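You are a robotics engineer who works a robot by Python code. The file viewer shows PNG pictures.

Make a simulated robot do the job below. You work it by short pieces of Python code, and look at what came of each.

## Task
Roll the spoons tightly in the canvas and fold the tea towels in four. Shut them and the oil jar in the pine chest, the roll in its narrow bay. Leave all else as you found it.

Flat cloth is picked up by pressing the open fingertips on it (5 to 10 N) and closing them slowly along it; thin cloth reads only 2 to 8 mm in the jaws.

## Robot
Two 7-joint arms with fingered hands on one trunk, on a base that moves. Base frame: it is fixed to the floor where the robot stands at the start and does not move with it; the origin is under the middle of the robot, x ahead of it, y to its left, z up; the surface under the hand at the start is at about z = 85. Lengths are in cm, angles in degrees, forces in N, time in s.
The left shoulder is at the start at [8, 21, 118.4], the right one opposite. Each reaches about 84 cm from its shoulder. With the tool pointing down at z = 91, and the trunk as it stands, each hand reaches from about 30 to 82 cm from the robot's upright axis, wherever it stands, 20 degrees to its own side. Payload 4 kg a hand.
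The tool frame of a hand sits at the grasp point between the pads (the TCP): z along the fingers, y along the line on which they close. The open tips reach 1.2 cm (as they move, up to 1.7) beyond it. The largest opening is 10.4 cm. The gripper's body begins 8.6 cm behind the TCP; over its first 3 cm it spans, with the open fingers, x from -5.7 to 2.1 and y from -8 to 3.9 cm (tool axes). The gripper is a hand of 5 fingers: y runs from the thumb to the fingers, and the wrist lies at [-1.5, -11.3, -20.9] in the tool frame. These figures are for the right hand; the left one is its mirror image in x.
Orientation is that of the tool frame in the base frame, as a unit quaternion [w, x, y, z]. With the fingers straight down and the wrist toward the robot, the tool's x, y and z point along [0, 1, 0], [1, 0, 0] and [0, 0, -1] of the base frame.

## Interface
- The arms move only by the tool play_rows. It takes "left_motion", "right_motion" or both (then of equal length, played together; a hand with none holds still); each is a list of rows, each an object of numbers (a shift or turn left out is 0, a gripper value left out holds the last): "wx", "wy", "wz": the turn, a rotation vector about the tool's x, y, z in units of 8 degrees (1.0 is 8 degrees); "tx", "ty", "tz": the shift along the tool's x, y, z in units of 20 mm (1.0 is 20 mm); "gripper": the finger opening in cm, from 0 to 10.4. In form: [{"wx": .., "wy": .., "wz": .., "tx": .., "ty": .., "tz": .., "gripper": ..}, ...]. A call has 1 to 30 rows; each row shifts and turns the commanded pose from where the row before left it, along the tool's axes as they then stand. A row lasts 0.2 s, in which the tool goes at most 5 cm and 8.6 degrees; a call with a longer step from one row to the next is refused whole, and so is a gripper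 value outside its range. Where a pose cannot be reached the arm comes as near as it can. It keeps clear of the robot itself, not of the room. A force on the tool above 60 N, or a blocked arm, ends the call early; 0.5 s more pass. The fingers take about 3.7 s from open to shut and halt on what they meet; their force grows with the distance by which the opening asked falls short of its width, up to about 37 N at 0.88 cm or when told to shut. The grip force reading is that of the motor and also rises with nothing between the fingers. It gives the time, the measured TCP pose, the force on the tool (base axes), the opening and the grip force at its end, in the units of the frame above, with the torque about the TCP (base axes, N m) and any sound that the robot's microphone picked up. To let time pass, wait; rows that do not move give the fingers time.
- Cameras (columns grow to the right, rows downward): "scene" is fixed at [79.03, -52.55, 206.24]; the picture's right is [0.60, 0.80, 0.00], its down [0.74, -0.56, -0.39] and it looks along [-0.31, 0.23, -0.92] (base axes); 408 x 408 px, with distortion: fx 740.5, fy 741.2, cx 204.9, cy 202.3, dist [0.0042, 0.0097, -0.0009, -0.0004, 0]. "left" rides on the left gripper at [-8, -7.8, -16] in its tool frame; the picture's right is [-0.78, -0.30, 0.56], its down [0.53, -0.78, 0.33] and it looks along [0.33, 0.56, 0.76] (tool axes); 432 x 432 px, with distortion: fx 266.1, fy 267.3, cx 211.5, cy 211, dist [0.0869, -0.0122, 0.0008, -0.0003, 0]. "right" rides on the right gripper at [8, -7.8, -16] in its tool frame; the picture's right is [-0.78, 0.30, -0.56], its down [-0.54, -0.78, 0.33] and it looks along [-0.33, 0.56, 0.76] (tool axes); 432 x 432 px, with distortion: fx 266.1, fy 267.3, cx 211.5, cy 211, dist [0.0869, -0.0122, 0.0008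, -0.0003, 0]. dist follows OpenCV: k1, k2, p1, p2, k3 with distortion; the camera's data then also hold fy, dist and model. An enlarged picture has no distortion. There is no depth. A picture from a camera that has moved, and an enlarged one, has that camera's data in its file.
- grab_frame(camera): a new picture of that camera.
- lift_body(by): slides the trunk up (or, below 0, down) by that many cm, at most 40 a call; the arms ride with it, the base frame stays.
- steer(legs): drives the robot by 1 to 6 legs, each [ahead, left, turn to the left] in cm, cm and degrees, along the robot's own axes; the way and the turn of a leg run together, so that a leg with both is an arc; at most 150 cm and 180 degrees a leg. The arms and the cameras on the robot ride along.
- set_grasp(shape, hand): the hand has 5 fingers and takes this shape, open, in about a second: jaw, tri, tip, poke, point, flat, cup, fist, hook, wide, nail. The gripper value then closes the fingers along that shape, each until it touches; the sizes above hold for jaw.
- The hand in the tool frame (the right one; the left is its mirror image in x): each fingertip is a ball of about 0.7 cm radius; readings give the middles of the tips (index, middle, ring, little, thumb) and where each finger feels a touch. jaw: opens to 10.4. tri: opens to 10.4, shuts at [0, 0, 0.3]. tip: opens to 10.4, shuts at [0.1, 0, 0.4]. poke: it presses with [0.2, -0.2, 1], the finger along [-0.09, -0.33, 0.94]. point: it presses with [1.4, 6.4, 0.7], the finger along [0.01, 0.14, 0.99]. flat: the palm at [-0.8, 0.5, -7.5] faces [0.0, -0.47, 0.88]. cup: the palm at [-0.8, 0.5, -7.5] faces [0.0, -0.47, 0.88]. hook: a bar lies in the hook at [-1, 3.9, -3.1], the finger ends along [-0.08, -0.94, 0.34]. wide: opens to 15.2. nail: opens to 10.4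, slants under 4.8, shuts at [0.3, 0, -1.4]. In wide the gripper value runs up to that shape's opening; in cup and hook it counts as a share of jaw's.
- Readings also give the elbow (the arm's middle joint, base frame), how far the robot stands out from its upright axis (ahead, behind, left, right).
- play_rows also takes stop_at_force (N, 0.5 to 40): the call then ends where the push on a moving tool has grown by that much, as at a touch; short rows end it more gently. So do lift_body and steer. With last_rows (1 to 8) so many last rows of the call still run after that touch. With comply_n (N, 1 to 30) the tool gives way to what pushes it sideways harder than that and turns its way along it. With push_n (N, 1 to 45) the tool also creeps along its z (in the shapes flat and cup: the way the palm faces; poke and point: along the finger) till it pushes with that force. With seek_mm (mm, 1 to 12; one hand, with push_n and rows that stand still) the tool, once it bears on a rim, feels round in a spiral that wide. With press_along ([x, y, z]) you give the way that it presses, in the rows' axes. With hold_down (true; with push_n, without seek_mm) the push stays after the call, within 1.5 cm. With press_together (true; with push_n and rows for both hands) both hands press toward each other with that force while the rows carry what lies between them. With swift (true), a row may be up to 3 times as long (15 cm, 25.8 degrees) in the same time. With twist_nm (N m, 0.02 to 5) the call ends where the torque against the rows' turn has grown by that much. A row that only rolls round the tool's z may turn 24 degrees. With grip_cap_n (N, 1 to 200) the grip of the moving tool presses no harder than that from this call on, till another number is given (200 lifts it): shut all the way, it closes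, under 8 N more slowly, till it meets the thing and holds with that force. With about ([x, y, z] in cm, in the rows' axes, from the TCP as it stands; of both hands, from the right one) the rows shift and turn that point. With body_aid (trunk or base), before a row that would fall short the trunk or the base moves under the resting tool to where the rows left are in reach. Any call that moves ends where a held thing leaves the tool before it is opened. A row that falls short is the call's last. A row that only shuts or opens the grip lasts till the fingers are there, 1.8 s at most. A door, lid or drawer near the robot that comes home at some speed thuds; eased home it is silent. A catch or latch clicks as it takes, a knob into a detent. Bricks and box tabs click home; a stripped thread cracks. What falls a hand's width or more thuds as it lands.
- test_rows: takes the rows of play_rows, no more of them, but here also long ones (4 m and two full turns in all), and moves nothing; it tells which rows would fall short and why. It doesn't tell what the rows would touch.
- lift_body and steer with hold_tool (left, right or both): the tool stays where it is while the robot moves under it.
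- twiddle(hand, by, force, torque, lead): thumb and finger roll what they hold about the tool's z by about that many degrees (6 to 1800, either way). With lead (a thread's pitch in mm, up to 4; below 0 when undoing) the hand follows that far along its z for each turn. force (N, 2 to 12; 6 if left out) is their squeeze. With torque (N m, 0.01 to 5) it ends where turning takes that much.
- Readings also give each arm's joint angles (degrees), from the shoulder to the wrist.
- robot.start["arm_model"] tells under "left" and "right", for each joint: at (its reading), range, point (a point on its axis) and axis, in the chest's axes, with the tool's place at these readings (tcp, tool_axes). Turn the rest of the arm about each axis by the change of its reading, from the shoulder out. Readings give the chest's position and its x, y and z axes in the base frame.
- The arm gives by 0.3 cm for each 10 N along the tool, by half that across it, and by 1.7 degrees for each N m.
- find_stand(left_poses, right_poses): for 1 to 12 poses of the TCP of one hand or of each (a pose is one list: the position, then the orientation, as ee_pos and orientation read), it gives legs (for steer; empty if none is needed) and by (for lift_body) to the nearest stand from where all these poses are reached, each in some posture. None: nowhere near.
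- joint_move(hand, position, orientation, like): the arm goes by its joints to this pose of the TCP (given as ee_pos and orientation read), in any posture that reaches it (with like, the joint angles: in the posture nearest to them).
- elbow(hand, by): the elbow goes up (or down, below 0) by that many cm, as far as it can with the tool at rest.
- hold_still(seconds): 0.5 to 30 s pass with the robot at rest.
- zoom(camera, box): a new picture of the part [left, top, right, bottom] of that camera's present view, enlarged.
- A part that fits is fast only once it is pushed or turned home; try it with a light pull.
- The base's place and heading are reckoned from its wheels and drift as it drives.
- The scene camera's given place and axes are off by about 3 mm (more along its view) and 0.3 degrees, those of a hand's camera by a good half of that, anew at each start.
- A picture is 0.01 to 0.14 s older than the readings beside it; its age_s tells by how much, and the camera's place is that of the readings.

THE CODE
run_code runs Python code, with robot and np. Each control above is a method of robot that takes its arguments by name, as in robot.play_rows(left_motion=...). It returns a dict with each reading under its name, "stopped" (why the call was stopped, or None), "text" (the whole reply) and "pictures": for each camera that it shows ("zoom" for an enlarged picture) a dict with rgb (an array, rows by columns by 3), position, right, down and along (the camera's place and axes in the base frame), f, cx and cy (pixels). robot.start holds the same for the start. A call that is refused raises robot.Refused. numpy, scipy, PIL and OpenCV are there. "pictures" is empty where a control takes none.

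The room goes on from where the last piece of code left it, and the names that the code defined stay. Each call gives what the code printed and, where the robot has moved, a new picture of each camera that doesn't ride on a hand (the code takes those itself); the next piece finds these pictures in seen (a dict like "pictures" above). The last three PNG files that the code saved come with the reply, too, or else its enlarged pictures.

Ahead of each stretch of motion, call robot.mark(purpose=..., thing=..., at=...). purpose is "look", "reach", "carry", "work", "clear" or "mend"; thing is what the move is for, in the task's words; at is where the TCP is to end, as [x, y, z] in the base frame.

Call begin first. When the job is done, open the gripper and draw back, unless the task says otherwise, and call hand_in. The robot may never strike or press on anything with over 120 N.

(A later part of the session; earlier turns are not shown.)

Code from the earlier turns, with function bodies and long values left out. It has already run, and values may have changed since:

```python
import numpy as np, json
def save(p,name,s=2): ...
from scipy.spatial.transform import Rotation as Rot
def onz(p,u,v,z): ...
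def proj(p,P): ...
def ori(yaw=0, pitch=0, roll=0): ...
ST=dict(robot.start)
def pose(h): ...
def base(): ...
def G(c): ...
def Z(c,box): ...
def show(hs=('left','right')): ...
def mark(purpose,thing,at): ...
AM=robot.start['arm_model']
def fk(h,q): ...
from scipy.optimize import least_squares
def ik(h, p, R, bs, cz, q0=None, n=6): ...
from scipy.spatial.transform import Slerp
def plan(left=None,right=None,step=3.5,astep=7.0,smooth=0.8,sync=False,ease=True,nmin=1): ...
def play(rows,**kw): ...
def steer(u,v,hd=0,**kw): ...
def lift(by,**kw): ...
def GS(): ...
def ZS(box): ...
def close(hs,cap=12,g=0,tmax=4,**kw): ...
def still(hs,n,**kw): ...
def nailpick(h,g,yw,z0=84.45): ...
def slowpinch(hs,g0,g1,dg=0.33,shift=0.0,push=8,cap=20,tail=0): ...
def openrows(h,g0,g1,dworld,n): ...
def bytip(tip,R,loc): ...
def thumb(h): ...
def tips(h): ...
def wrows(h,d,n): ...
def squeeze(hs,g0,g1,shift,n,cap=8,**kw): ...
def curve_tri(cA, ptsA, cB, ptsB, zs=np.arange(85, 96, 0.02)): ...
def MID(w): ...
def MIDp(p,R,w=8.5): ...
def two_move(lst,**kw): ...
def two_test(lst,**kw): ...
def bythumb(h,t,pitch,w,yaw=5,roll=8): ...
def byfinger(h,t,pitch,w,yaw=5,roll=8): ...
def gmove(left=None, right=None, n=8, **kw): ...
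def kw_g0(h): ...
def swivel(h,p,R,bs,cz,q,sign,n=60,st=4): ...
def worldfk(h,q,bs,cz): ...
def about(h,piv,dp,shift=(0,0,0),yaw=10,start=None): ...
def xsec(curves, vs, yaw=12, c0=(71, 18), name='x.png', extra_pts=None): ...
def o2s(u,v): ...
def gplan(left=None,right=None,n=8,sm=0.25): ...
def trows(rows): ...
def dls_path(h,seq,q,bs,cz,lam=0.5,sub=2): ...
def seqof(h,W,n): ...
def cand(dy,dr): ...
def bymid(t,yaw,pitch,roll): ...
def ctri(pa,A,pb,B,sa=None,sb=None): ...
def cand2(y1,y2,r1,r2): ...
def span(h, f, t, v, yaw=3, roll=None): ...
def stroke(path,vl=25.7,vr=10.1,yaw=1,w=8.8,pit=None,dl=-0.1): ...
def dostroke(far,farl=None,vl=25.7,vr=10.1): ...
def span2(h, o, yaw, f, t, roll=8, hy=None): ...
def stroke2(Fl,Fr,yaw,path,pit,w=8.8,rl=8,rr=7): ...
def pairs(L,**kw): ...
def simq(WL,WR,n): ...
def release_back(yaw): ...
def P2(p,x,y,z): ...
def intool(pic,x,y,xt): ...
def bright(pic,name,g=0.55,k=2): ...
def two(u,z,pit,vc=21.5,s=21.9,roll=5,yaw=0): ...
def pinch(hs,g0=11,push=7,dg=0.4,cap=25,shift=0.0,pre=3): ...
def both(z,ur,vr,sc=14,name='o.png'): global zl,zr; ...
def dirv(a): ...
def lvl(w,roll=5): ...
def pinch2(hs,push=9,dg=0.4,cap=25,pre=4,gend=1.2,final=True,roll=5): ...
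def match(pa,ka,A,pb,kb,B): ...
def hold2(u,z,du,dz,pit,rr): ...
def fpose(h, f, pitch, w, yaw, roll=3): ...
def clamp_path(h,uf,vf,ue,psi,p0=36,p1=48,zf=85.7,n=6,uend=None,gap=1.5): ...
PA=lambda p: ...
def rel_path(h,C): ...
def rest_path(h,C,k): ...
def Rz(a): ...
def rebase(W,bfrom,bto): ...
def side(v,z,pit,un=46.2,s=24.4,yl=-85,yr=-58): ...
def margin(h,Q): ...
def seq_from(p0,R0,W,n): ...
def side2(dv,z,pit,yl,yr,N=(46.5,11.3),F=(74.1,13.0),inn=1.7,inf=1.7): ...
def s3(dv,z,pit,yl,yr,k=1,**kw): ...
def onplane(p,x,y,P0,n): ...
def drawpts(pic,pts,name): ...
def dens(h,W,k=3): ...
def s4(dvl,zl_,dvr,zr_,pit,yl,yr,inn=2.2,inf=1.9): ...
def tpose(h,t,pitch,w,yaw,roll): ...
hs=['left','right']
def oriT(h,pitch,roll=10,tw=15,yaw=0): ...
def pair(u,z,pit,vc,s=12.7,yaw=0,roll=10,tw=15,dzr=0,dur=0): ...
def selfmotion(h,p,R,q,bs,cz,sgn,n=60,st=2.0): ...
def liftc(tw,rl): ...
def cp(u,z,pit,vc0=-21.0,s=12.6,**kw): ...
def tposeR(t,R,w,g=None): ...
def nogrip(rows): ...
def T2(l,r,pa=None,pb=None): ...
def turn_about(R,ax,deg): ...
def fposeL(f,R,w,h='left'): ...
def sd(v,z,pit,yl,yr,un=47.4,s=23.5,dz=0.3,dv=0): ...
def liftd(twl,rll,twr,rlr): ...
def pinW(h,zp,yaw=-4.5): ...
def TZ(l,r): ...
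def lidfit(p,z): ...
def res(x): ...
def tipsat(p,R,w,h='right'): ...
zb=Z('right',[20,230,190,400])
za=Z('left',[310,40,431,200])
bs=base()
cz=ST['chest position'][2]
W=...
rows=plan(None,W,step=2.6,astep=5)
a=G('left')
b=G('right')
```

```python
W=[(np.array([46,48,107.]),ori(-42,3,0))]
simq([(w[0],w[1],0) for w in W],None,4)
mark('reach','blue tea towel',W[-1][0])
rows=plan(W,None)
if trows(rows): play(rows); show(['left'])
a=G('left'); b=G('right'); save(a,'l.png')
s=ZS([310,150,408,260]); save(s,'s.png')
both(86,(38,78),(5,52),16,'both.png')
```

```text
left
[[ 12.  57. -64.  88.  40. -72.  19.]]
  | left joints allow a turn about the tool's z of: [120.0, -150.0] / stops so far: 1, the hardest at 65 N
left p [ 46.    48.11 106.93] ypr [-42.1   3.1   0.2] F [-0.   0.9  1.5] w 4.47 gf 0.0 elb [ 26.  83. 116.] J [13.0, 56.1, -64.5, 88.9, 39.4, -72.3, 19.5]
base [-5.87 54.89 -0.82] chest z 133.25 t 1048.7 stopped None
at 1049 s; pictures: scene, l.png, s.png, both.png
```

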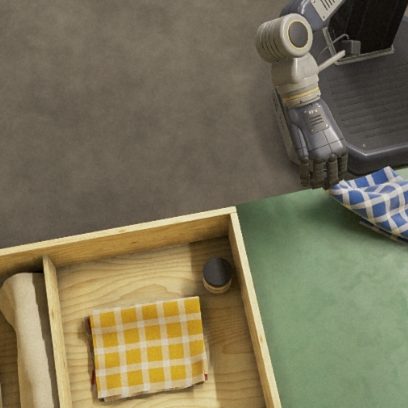

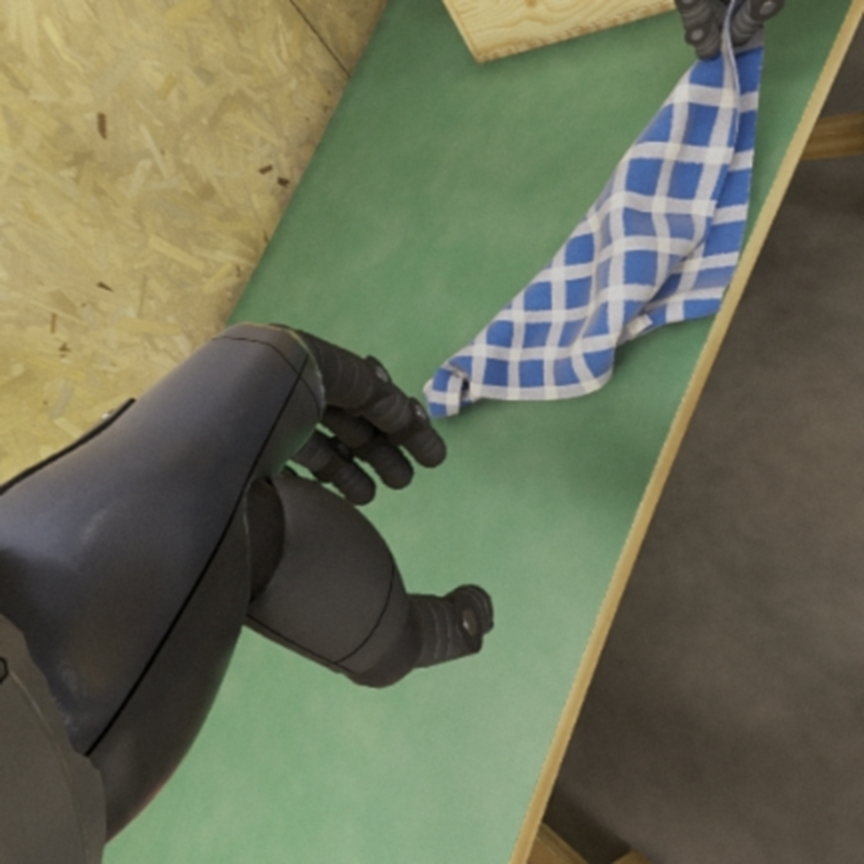

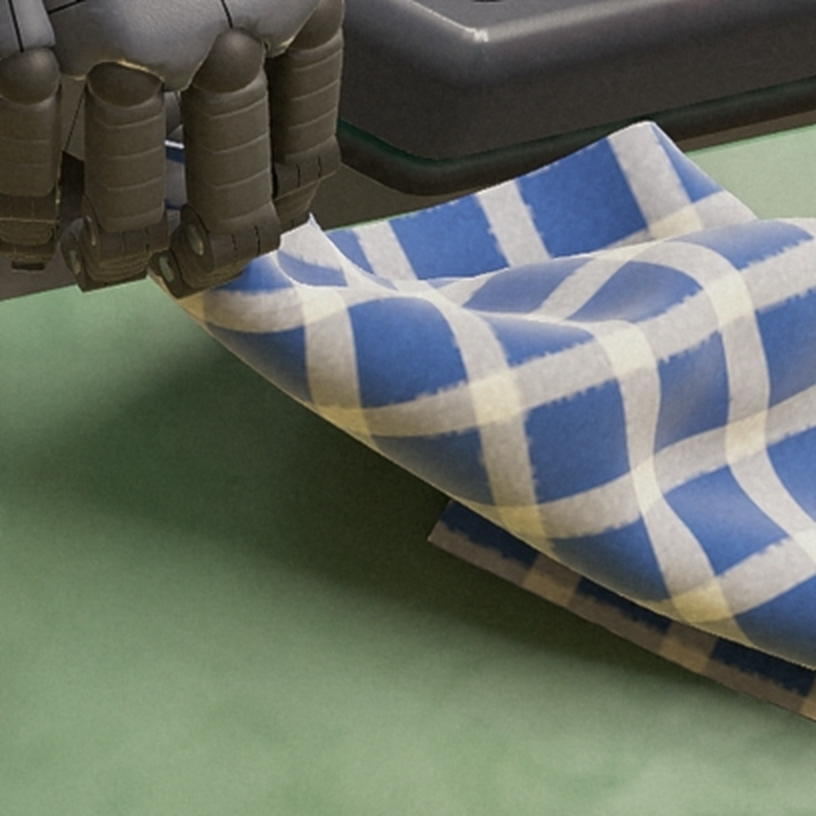

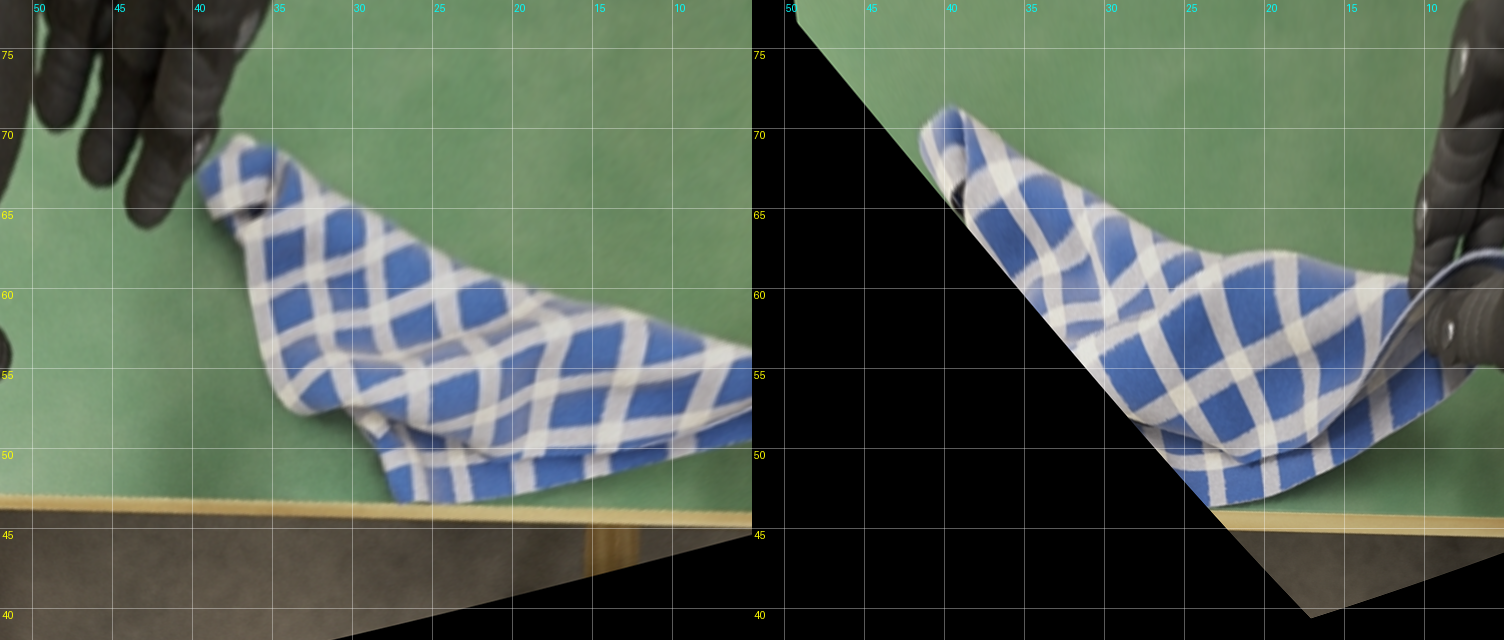

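```python
bs=base()
def hsk(psi,tilt=12): return ori(psi+90,0,-(90-tilt))
for v in (50,56,62):
  for yr in (-70,-90,-110):
    r1=ik('right',(50,v,131),ori(yr,10,0),bs,145.5,[-22,35,22,104,-1,-92,60])
    l1=ik('left',(48,v,106),hsk(yr+76),bs,145.5,[10,20,-60,90,-30,-40,0])
    print(v,yr,'R',r1[0],r1[1],r1[2],' L',l1[0],l1[1],l1[2])
```

```text
50 -70 R 0.0 [ -47.   69.   24.   55.  -78. -112.   69.] [ 20.  54. 133.]  L 0.08 [ -53.   51.  -58.    5.  -20.  -94. -149.] [ 17.  59. 126.]
50 -90 R 0.0 [ -49.   86.   60.   33. -110. -112.   93.] [ 20.  57. 142.]  L 0.0 [ 96. -49. -73.  46.   4.  52.  33.] [  2.  53. 126.]
50 -110 R 1.79 [-38. 104. 143.  23.   0. 112. -53.] [ 24.  52. 154.]  L 0.0 [ 83. -36. -78.  63.   8.  26.  40.] [ -2.  58. 122.]
56 -70 R 0.0 [ -50.   77.   29.   40.  -81. -112.   80.] [ 20.  56. 137.]  L 0.0 [-73.  42.  75.  34.  43.  75.  22.] [  6.  56. 123.]
56 -90 R 0.48 [-44.  99. 137.  14.   1. 112. -65.] [ 22.  55. 152.]  L 0.0 [ 90. -45. -72.  58.  10.  42.  34.] [ -0.  54. 125.]
56 -110 R 3.77 [-42. 103. 144.  20.   2. 112. -48.] [ 22.  54. 154.]  L 0.0 [ 76. -29. -74.  71.  14.  19.  42.] [ -3.  62. 119.]
62 -70 R 0.0 [ -49.   88.   31.   14.  -79. -112.   97.] [ 21.  57. 143.]  L 0.0 [102. -50. -69.  50.  10.  59.  32.] [  5.  53. 127.]
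62 -90 R 2.84 [-46.  98. 140.   9.   0. 112. -60.] [ 21.  56. 151.]  L 0.0 [ 85. -39. -69.  68.  15.  33.  35.] [ -2.  57. 123.]
62 -110 R 5.91 [-45. 101. 144.  15.   5. 112. -44.] [ 22.  55. 153.]  L 0.0 [ 66. -20. -65.  77.  21.  14.  44.] [ -4.  66. 118.]
at 1049 s; pictures: none, as the robot has not moved
```

```python
import time, itertools
B0=(0,0,0); CZ=146
def ikm(h,p,R,q0,bs=B0,cz=CZ):
    Rb=Rz(bs[2]); pl=Rb.T@(np.array(p,float)-[bs[0],bs[1],cz]); Rl=Rb.T@R
    rg=np.array(AM[h]['range'],float); rg[3,0]=20
    q0=np.clip(np.array(q0,float),rg[:,0]+7,rg[:,1]-7)
    def f_(q):
        a_,b_,_=fk(h,q); return np.r_[a_-pl,20*Rot.from_matrix(b_@Rl.T).as_rotvec(),0.002*(q-q0)]
    s=least_squares(f_,q0,bounds=(rg[:,0]+6,rg[:,1]-6),max_nfev=40)
    return float(np.linalg.norm(s.fun[:6])),s.x,fk(h,s.x)[2][3]
t0=time.time()
print('clockwise, right hand')
for z in (121,126):
  for u,v in ((45,-12),(55,-12),(45,-2),(55,-2),(62,-10)):
    out=[]
    for yr,pit,rl in ((-60,10,0),(-75,10,0),(-75,0,20),(-90,0,25),(-60,10,25)):
        e,q,el=ikm('right',(u,v,z),ori(yr,pit,rl),[-30,45,22,80,-40,-100,60]); out.append(round(e,1))
    print(z,u,v,out)
print('left hand handshake')
for z in (96,101):
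  for u,v in ((42,-8),(52,-8),(42,2),(52,2),(60,-5)):
    out=[]
    for psi,tl in ((15,20),(0,20),(-15,20),(-30,20),(0,40),(15,40)):
        e,q,el=ikm('left',(u,v,z),hsk(psi,tl),[10,20,-60,70,-60,-40,0]); e2,q2,el2=ikm('left',(u,v,z),hsk(psi,tl),[60,-20,-70,60,10,30,40]); out.append(round(min(e,e2),1))
    print(z,u,v,out)
print(time.time()-t0)
```

```text
clockwise, right hand
121 45 -12 [0.0, 0.0, 0.0, 0.0, 0.0]
121 55 -12 [0.0, 0.0, 0.0, 0.0, 0.0]
121 45 -2 [0.0, 0.0, 0.0, 0.0, 0.0]
121 55 -2 [0.0, 0.0, 0.0, 0.0, 0.0]
121 62 -10 [0.0, 0.0, 0.0, 0.0, 0.0]
126 45 -12 [0.0, 0.0, 0.0, 0.0, 0.0]
126 55 -12 [0.0, 0.0, 0.0, 0.0, 0.0]
126 45 -2 [0.0, 0.0, 0.0, 0.0, 0.0]
126 55 -2 [0.0, 0.0, 0.0, 0.0, 0.0]
126 62 -10 [0.0, 0.0, 0.0, 0.0, 0.0]
left hand handshake
96 42 -8 [5.3, 2.6, 0.0, 0.0, 0.3, 2.8]
96 52 -8 [7.5, 5.0, 2.3, 0.1, 3.9, 6.8]
96 42 2 [1.1, 0.0, 0.0, 0.0, 0.0, 0.0]
96 52 2 [3.6, 2.0, 0.0, 0.0, 1.1, 3.7]
96 60 -5 [8.8, 8.4, 6.1, 4.6, 4.5, 7.5]
101 42 -8 [3.2, 0.4, 0.0, 0.0, 0.0, 0.9]
101 52 -8 [5.5, 2.9, 0.0, 0.0, 2.0, 5.1]
101 42 2 [0.0, 0.0, 0.0, 0.0, 0.0, 0.0]
101 52 2 [1.3, 0.0, 0.0, 0.0, 0.0, 1.8]
101 60 -5 [6.7, 6.4, 3.9, 2.3, 2.4, 5.6]
5.13472056388855
at 1049 s; pictures: none, as the robot has not moved
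```

```python
bs=base(); cz=ST['chest position'][2]
WR=[(np.array([50,15,104.]),ori(-8,14,0)),(np.array([50.5,14,113.5]),ori(-35,10,5))]
WL=[(np.array([40,57,102.]),ori(-12,5,-35)),(np.array([35,62,94.]),hsk(-55,25)),(np.array([33,63,89.]),hsk(-28,20))]
simq([(w[0],w[1],0) for w in WL],[(w[0],w[1],0) for w in WR],12)
rows=plan(WL,WR); print(len(rows['left_motion']),trows(rows))
# right arm while the base moves under it
q=dls_path('right',seqof('right',[(w[0],w[1],0) for w in WR],8),ST['right_joint angles'],bs,cz)[-1]
P=WR[-1][0]+np.array([0,0,12.7])
for t in np.linspace(0,1,7)[1:]:
    bb=(bs[0]+(20.5-bs[0])*t,54.7,-60*t)
    q=dls_path('right',[(P,WR[-1][1])],q,bb,cz+12.7)[-1]; print(np.round(bb,0),q.round(0))
Q=dls_path('right',seq_from(P,WR[-1][1],[(P+np.array([0,-1,0]),ori(-85,8,12)),(P+np.array([0,-2,-1]),ori(-135,0,20))],8),q,(20.5,54.5,-60),cz+12.7); print(Q.round(0))
```

```text
left
[[ 53.  15. -68. 107.  38. -64.  19.]
 [ 65. -45. -29. 103.  66. -44. -34.]
 [ 79. -57. -21.  85. 109. -45. -81.]]
right
[[  4.  30.  34.  92.  10. -73. -32.]
 [ -1.  45.  31.  95. -19. -85.  -3.]]
20 True
[ -1.  55. -10.] [-10.  42.  28.  98. -18. -87.  -1.]
[  3.  55. -20.] [-18.  41.  25.  99. -16. -88.   1.]
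[  7.  55. -30.] [-25.  39.  21. 100. -14. -89.   2.]
[ 12.  55. -40.] [-31.  39.  18. 101. -12. -90.   2.]
[ 16.  55. -50.] [-36.  38.  16. 101.  -8. -90.   1.]
[ 20.  55. -60.] [-40.  38.  13. 101.  -4. -91.  -0.]
[[ -43.   37.   13.  101.  -15.  -90.   13.]
 [ -47.   38.   12.  100.  -25.  -91.   25.]
 [ -50.   40.   12.   97.  -35.  -94.   38.]
 [ -52.   42.   11.   92.  -43.  -97.   49.]
 [ -54.   45.   12.   87.  -50. -100.   62.]
 [ -55.   48.   13.   82.  -55. -104.   74.]
 [ -56.   51.   15.   75.  -59. -108.   86.]
 [ -56.   55.   17.   68.  -61. -111.   98.]]
at 1049 s; pictures: scene
```

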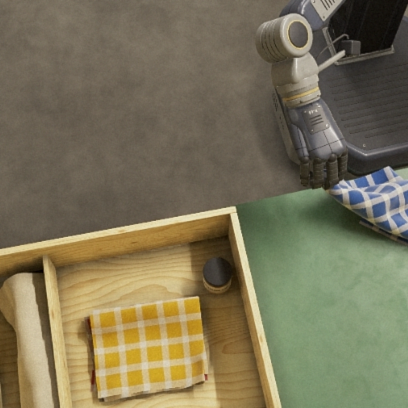

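```python
def rel2t(p,b=None):
    b=b or base(); return Rz(b[2])@np.array([p[0],p[1],0])+np.array([b[0],b[1],p[2]])
pl,Rl=pose('left')
for name,W in dict(A=[(rel2t((48,6,102)),ori(-15,5,-35)),(rel2t((44,14,94)),hsk(-60,25)),(rel2t((41,14,89)),hsk(-35,20)),(rel2t((48,4,88.5)),hsk(-10,20))],
                   B=[(rel2t((48,2,100)),ori(-15,30,-20)),(rel2t((44,10,93)),hsk(-30,35)),(rel2t((41,10,89)),hsk(-20,20)),(rel2t((48,4,88.5)),hsk(-10,20))]).items():
    Q=dls_path('left',seq_from(pl,Rl,W,16),ST['left_joint angles'],bs,cz); print(name); print(Q[1::2].round(0))
    rows=plan(W,None); t=robot.test_rows(**rows)['text']; print(t[:300])
```

```text
A
[[  31.   40.  -64.   98.   42.  -67.   20.]
 [  53.   22.  -64.  101.   49.  -65.   12.]
 [  80.  -17.  -57.  104.   44.  -66.  -12.]
 [  83.  -33.  -35.   99.   57.  -62.  -26.]
 [  84.  -43.  -27.   95.   69.  -54.  -42.]
 [  88.  -49.  -22.   89.   84.  -52.  -59.]
 [  99.  -61.  -24.   79.   99.  -49.  -86.]
 [ 111.  -66.  -20.   60.  112.  -59. -114.]]
every row is in reach
left fingertips at the last pose, as now bent (base frame): [[64.1, 38.5, 88.9], [63.6, 38.8, 87.3], [62.9, 39.4, 85.9], [61.6, 40.4, 84.9], [60.5, 33.6, 88.4]]
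B
[[  34.   33.  -73.  103.   22.  -56.   22.]
 [  80.   22. -113.  106.    9.  -27.   31.]
 [ 145.   17. -174.  104.  -47.  -26.   96.]
 [ 160.   18. -194.  100.  -64.  -49.  141.]
 [ 160.   19. -198.   92.  -81.  -52.  166.]
 [ 158.   17. -202.   82.  -91.  -61.  187.]
 [ 159.    4. -211.   72.  -82.  -72.  185.]
 [ 154.  -10. -216.   60.  -69.  -83.  188.]]
left hand would fall short: row 20, 22 (row 20: joint 7 at its end (1 is at the shoulder); short by 1.4 cm and 6.0 degrees; another posture of the arm reaches the last pose; with body_aid the robot looks for a place from which the rows are in reach)
left fingertips at the last pose, as now bent (bas
at 1049 s; pictures: scene
```

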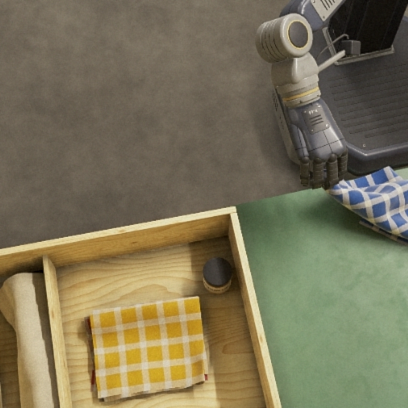

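```python
WL=[(rel2t((48,7,102)),ori(-15,5,-35)),(rel2t((44,18,94.5)),hsk(-62,25))]
mark('carry','blue tea towel',WR[-1][0]+np.array([0,0,12.7]))
rows=plan(WL,WR)
N=len(rows['left_motion'])
if trows(rows): play(rows)
r=lift(12.7); show(hs)
a=G('left'); b=G('right'); save(a,'l.png'); save(b,'r.png')
```

```text
| left joints allow a turn about the tool's z of: [160.0, -70.0] / right joints allow a turn about the tool's z of: [150.0, -160.0] / stops so far: 1, the hardest at 65 N
  | stops so far: 1, the hardest at 65 N
left p [ 38.33  72.22 107.14] ypr [ 28.   -0.1 -64.9] F [-3.   2.4  1.1] w 4.47 gf 0.0 elb [ -1.  62. 120.] J [84.0, -25.3, -34.5, 98.0, 59.4, -67.3, -21.9]
right p [ 50.47  13.99 126.16] ypr [-34.5  10.1   4.8] F [-0.1 -0.6 -0.6] w 0.23 gf 14.8 elb [ 22.  35. 124.] J [-2.1, 44.9, 32.6, 95.7, -19.4, -85.2, -4.9]
base [-5.87 54.89 -0.82] chest z 145.95 t 1054.4 stopped None
at 1055 s; pictures: scene, l.png, r.png
```

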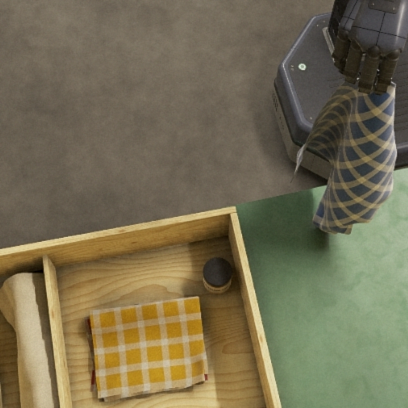

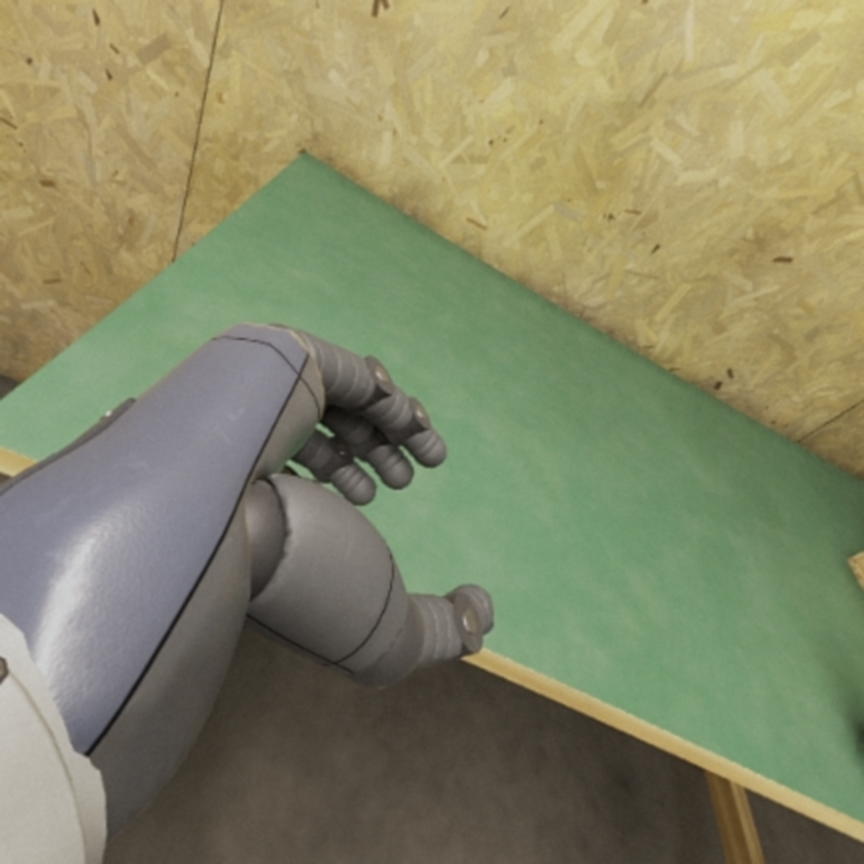

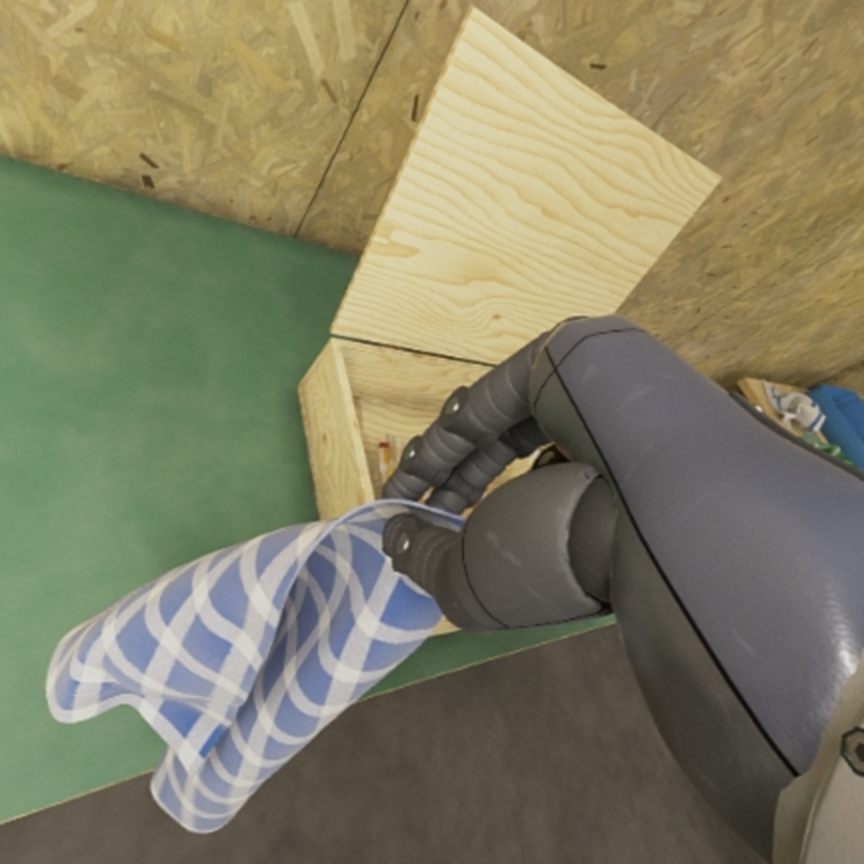

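```python
mark('reach','blue tea towel',(57,25.5,107))
r=steer(20.5,54.5,-60,hold_tool='right'); show(hs)
a=G('left'); b=G('right'); save(a,'l.png'); save(b,'r.png')
s=ZS([268,40,408,260]); save(s,'s.png')
```

```text
| stops so far: 1, the hardest at 65 N
left p [ 57.58  22.99 107.25] ypr [-33.   -0.1 -65. ] F [0.1 3.1 1.2] w 4.47 gf 0.0 elb [ 30.  52. 120.] J [83.9, -25.4, -34.5, 98.2, 59.3, -67.4, -21.8]
right p [ 49.74  11.85 126.26] ypr [-36.5  10.1   5. ] F [-0.2  0.1 -1.3] w 0.23 gf 15.1 elb [ 22.  31. 121.] J [-41.2, 37.8, 14.4, 101.9, -5.3, -91.2, -0.6]
base [ 20.93  53.51 -61.92] chest z 145.97 t 1064.2 stopped None
at 1065 s; pictures: scene, l.png, r.png, s.png
```

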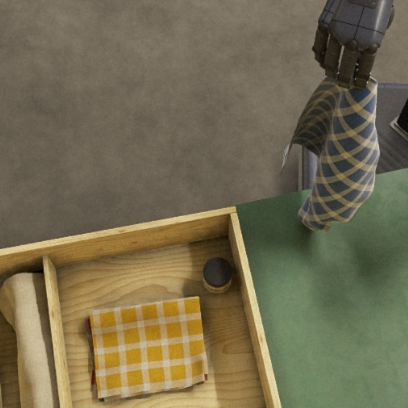

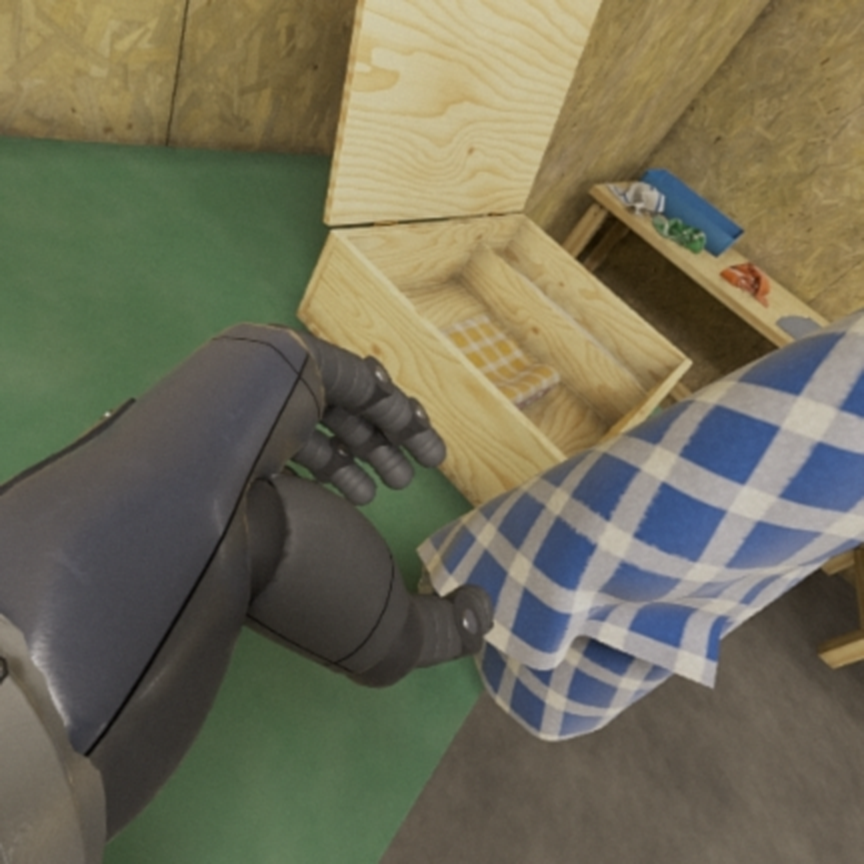

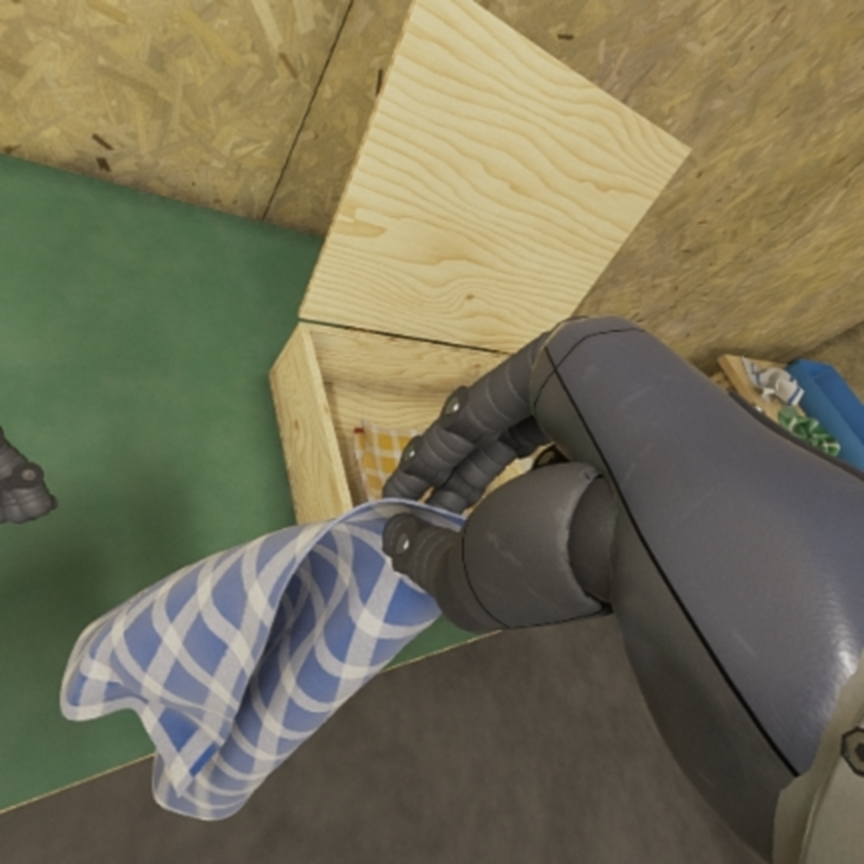

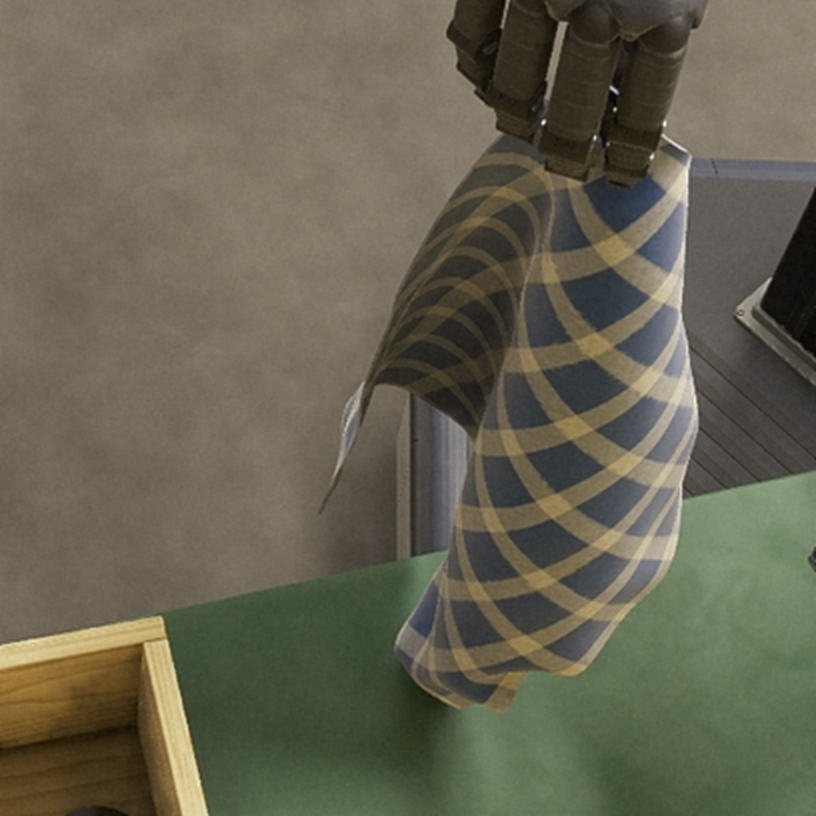

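```python
za=Z('left',[250,250,410,410]); zb=Z('right',[15,285,160,430]); save(za,'za.png'); save(zb,'zb.png')
```

```text
at 1065 s; pictures: za.png, zb.png
```

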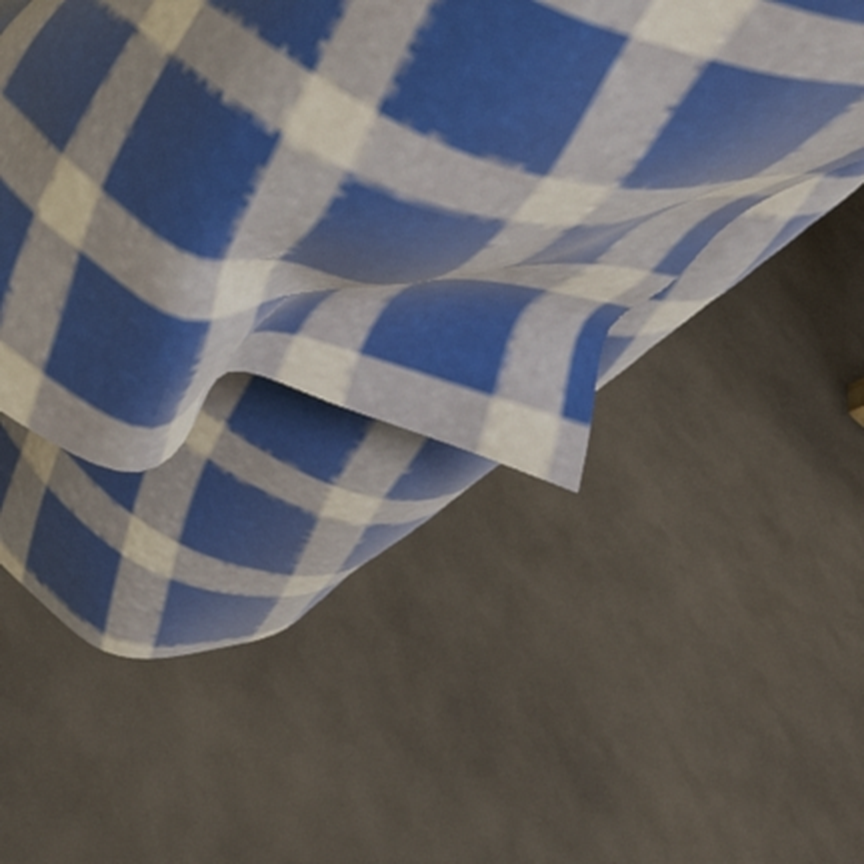

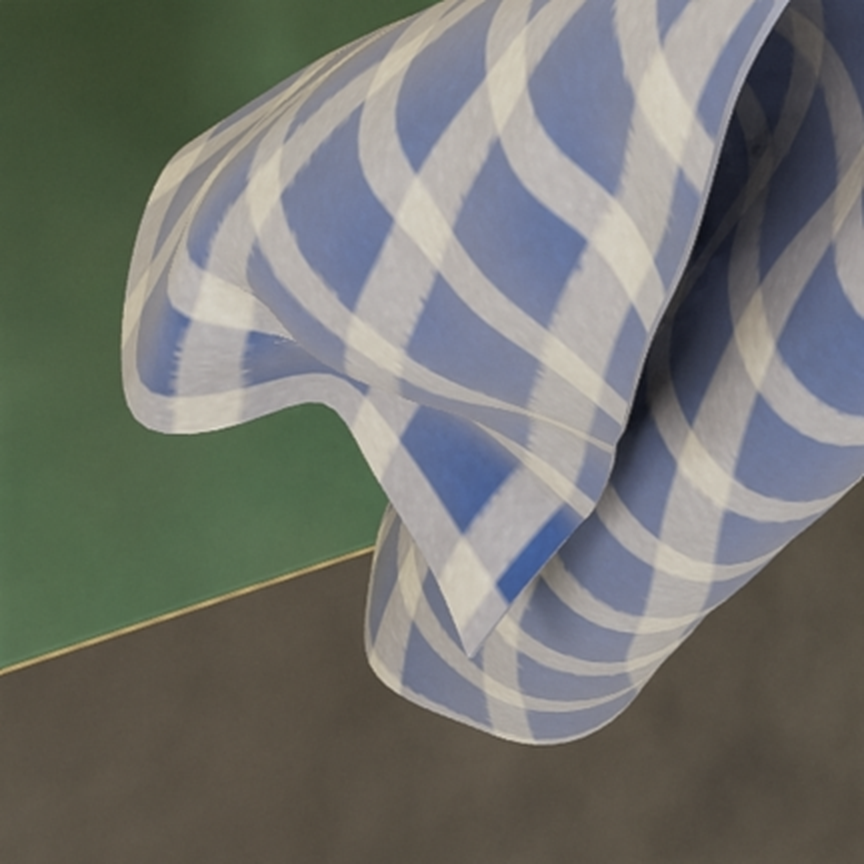

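```python
pts=dict(D=((578,491),(470,657)),x00=((520,432),(470,580)),hem1=((590,425),(508,601)),hem2=((610,325),(590,514)),x01=((318,362),(378,420)),side1=((345,410),(372,468)),x10=((590,280),(560,478)),x02=((240,288),(225,298)),side2=((155,468),(205,430)),side_b=((235,372),(318,402)))
X={}
for k,(l,r) in pts.items():
    X[k],e=TZ(l,r); X[k]=np.array(X[k]); print(k,X[k],e)
es=X['side1']-X['D']; es/=np.linalg.norm(es); eh_=X['hem2']-X['D']; eh_/=np.linalg.norm(eh_)
print('side dir',es.round(2),'hem dir',eh_.round(2),'dot',es@eh_,'normal',np.cross(eh_,es).round(2))
print('side azimuth',np.degrees(np.arctan2(es[1],es[0])))
```

```text
D [ 44.2  14.8 104.7] 0.09
x00 [ 45.4  14.6 104.6] 0.07
hem1 [ 44.8  14.3 105.4] 0.06
hem2 [ 45.6  13.  106.3] 0.06
x01 [ 48.5  15.6 103.5] 0.03
side1 [ 47.7  15.8 103.3] 0.06
x10 [ 46.5  13.5 106.9] 0.1
x02 [ 51.1  18.3 105.6] 0.01
side2 [ 49.4  18.2 101.5] 0.05
side_b [ 49.3  16.4 102.6] 0.04
side dir [ 0.9   0.26 -0.36] hem dir [ 0.5  -0.65  0.57] dot 0.07915948928349356 normal [0.08 0.7  0.71]
side azimuth 15.945395900922858
at 1065 s; pictures: none, as the robot has not moved
```

```python
def flapframe(D,es,eh,toe=20,din=(1.9,1.8)):
    n=np.cross(eh,es); n/=np.linalg.norm(n); eh2=np.cross(es,n)
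    eh2*=np.sign(eh2@eh)
    z=np.cos(np.radians(toe))*es+np.sin(np.radians(toe))*eh2
    R=np.column_stack([np.cross(n,z),n,z])
    return D+din[0]*es+din[1]*eh2,R
pg,Rg=flapframe(X['D'],es,eh_); print(pg,Rg.round(2))
pr,Rr=pose('right'); pl,Rl=pose('left'); bs=base(); cz=ST['chest position'][2]
for th in (-65,-80,-95):
  for dP in ((0,0,0),(2,3,0),(0,4,-2)):
    dP=np.array(dP,float)
    p2=pr+dP+Rz(th)@(pg-pr); R2=Rz(th)@Rg
    WRr=[(pr+dP/2,Rz(th/2)@Rr),(pr+dP,Rz(th)@Rr)]
    pre=p2-7*R2[:,2]
    WLl=[(pre,R2),(p2,R2)]
    QL=dls_path('left',seq_from(pl,Rl,WLl,12),ST['left_joint angles'],bs,cz); QR=dls_path('right',seq_from(pr,Rr,WRr,12),ST['right_joint angles'],bs,cz)
    tl=robot.test_rows(**plan(WLl,None))['text']; tr=robot.test_rows(**plan(None,WRr))['text']
    print(th,dP,p2.round(1),'L',QL[-1].round(0),'every row' in tl,'R',QR[-1].round(0),'every row' in tr)
```

```text
[ 46.68  14.08 105.11] [[-0.1   0.08  0.99]
 [ 0.72  0.7   0.01]
 [-0.69  0.71 -0.13]]
-65 [0. 0. 0.] [ 50.5  15.6 105.1] L [ 107.  -46.  -32.   46.  118.  -87. -140.] True R [ -55.   50.    9.   77.  -57. -106.   62.] True
-65 [2. 3. 0.] [ 52.5  18.6 105.1] L [ 105.  -45.  -29.   52.  118.  -86. -134.] True R [ -58.   52.    8.   73.  -58. -108.   66.] True
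-65 [ 0.  4. -2.] [ 50.5  19.6 103.1] L [ 105.  -42.  -26.   45.  118.  -91. -137.] True R [ -60.   46.    9.   79.  -58. -109.   66.] True
-80 [0. 0. 0.] [ 51.4  15.2 105.1] L [ 104.  -41.  -36.   53.  111.  -81. -125.] True R [ -55.   56.   11.   66.  -63. -112.   75.] True
-80 [2. 3. 0.] [ 53.4  18.2 105.1] L [ 102.  -39.  -33.   58.  111.  -81. -119.] True R [ -59.   58.   10.   61.  -63. -114.   79.] True
-80 [ 0.  4. -2.] [ 51.4  19.2 103.1] L [ 101.  -37.  -30.   52.  111.  -86. -123.] True R [ -60.   53.   10.   67.  -63. -115.   79.] True
-95 [0. 0. 0.] [ 52.2  14.7 105.1] L [ 103.  -32.  -46.   55.  107.  -77. -111.] True R [ -55.   63.   13.   52.  -66. -118.   89.] True
-95 [2. 3. 0.] [ 54.2  17.7 105.1] L [ 100.  -29.  -42.   59.  108.  -79. -106.] True R [ -58.   66.   13.   46.  -65. -120.   95.] True
-95 [ 0.  4. -2.] [ 52.2  18.7 103.1] L [  99.  -29.  -39.   54.  107.  -83. -110.] True R [ -59.   60.   14.   54.  -65. -121.   93.] True
at 1065 s; pictures: scene
```

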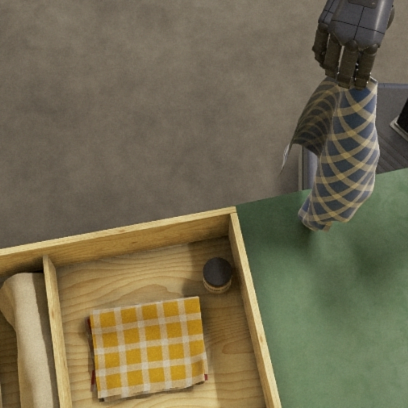

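```python
th=-80; dP=np.array([1.5,0.5,-1.5])
p2=pr+dP+Rz(th)@(pg-pr); R2=Rz(th)@Rg
SL,SR=sd(6,121.5,8,-78,-64,47.8,22.6)[:2]
def mid(Ra,Rb,t): return Slerp([0,1],Rot.from_matrix(np.array([Ra,Rb])))(t).as_matrix()
WLl=[(p2-8*R2[:,2],R2),(p2,R2),(np.array([62,15,110.]),mid(R2,SL[1],0.5)),(SL[0],SL[1])]
WRr=[(pr+dP/2,Rz(th/2)@Rr),(pr+dP,Rz(th)@Rr),(np.array([48.5,9,123.]),mid(Rz(th)@Rr,SR[1],0.5)),(SR[0],SR[1])]
for h,W in (('left',WLl),('right',WRr)):
    rows=plan(W,None,step=4.5,astep=8.3) if h=='left' else plan(None,W,step=4.5,astep=8.3)
    print(h,len(rows[h+'_motion']),robot.test_rows(**{k:v[:30] for k,v in rows.items()})['text'][:250])
    print(dls_path(h,seq_from(*pose(h),W,16),ST[h+'_joint angles'],bs,cz)[3::4].round(0))
```

```text
left 20 every row is in reach
left fingertips at the last pose, as now bent (base frame): [[65.5, -25.6, 121.6], [67.2, -26.0, 121.4], [68.9, -26.4, 121.7], [70.4, -26.7, 122.7], [67.3, -19.8, 120.8]]
[[  92.  -39.  -22.   62.  114.  -86. -116.]
 [ 106.  -37.  -39.   49.  113.  -81. -125.]
 [  93.  -22.  -60.   94.   63.  -44.  -65.]
 [ 163.  -56. -132.   73.   -5.  -83.  -43.]]
right 17 every row is in reach
right fingertips at the last pose, as now bent (base frame): [[46.8, -14.6, 121.6], [45.2, -14.4, 121.4], [43.5, -14.1, 121.5], [41.8, -14.3, 122.6], [46.2, -13.2, 121.5]]
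[[ -52.   42.   10.   91.  -42.  -95.   41.]
 [ -56.   57.   12.   61.  -62. -111.   79.]
 [ -51.   42.   13.   85.  -48.  -96.   51.]
 [ -43.   36.   17.   94.  -24.  -84.   21.]]
at 1065 s; pictures: scene
```

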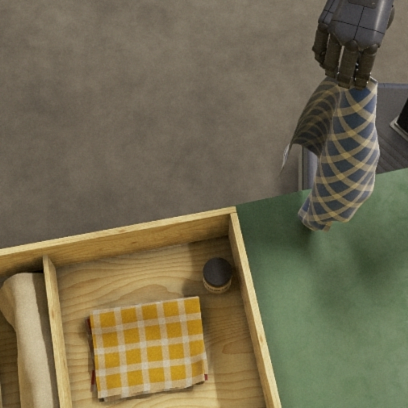

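```python
mark('reach','blue tea towel',p2)
rows=plan([(p2-9*R2[:,2],R2)],WRr[:2],step=2.5,astep=5.5)
N=len(rows['left_motion'])
for i,r_ in enumerate(rows['left_motion']): r_['gripper']=round(float(np.interp(i,[0,4],[4.2,3.2])),2)
if trows(rows): play(rows); show(hs)
robot.hold_still(seconds=0.8)
a=G('left'); b=G('right'); save(a,'l.png'); save(b,'r.png')
```

```text
| left joints allow a turn about the tool's z of: [80.0, -80.0] / right joints allow a turn about the tool's z of: [50.0, -230.0] / stops so far: 1, the hardest at 65 N
left p [ 51.2   24.41 104.79] ypr [  3.3  45.2 -79.4] F [-0.3  4.   0.3] w 3.27 gf 0.0 elb [ 25.  47. 124.] J [90.0, -39.8, -19.7, 63.2, 114.3, -87.3, -115.2]
right p [ 51.25  12.32 124.73] ypr [-116.2   10.3    4.8] F [ 2.1 -1.6  1.1] w 0.22 gf 15.5 elb [ 30.  36. 128.] J [-59.3, 56.7, 16.0, 62.0, -66.4, -109.5, 77.6]
base [ 20.93  53.52 -61.92] chest z 145.98 t 1069.3 stopped None
at 1071 s; pictures: scene, l.png, r.png
```

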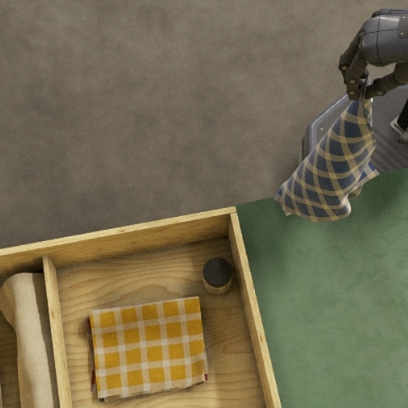

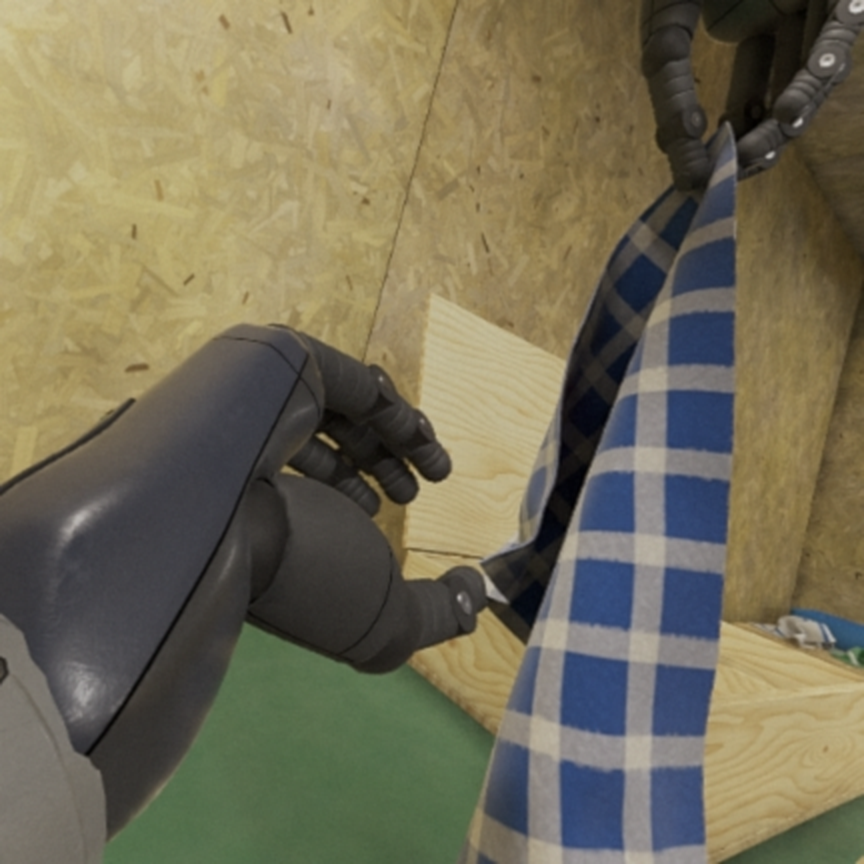

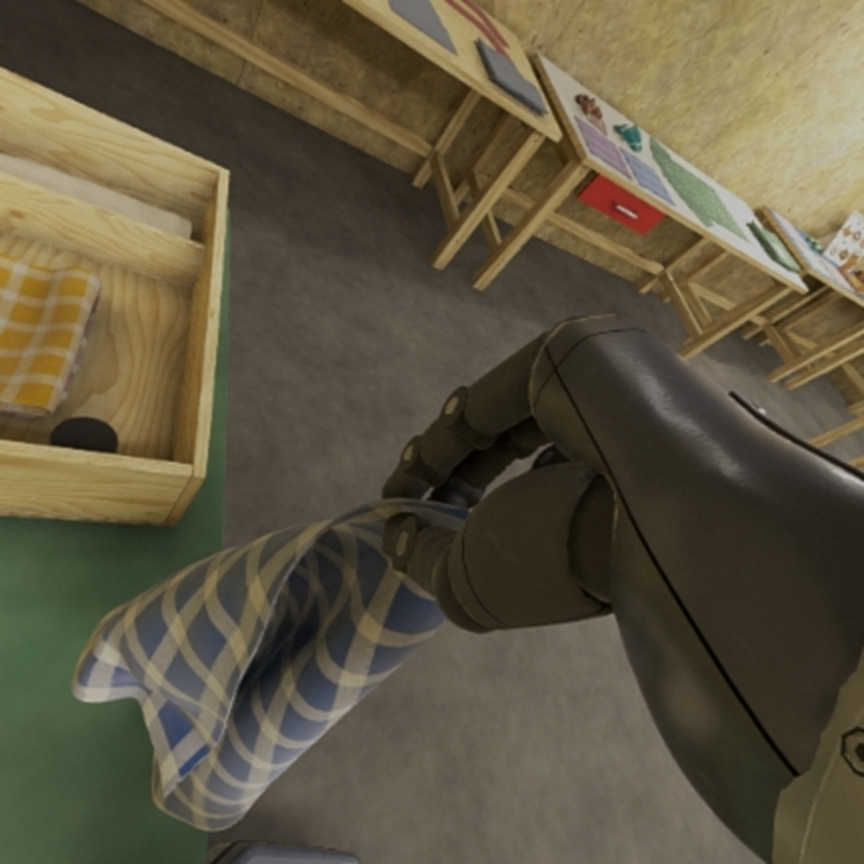

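```python
za=Z('left',[215,240,305,330]); zb=Z('right',[25,310,135,420]); s=ZS([320,130,408,218]); save(za,'za.png'); save(zb,'zb.png'); save(s,'s.png')
for k in ('D','x00','hem2','side1'):
    q=pr+dP+Rz(th)@(X[k]-pr); print(k,q.round(1),np.round(np.array(proj(za,q))*2,0),np.round(np.array(proj(zb,q))*2,0))
```

```text
D [ 53.2  18.3 103.2] [[300. 394.]] [[554. 658.]]
x00 [ 53.2  17.1 103.1] [[377. 412.]] [[554. 556.]]
hem2 [ 51.6  16.6 104.8] [[576. 291.]] [[702. 484.]]
side1 [ 54.8  15.  101.8] [[356. 497.]] [[420. 422.]]
at 1071 s; pictures: za.png, zb.png, s.png
```

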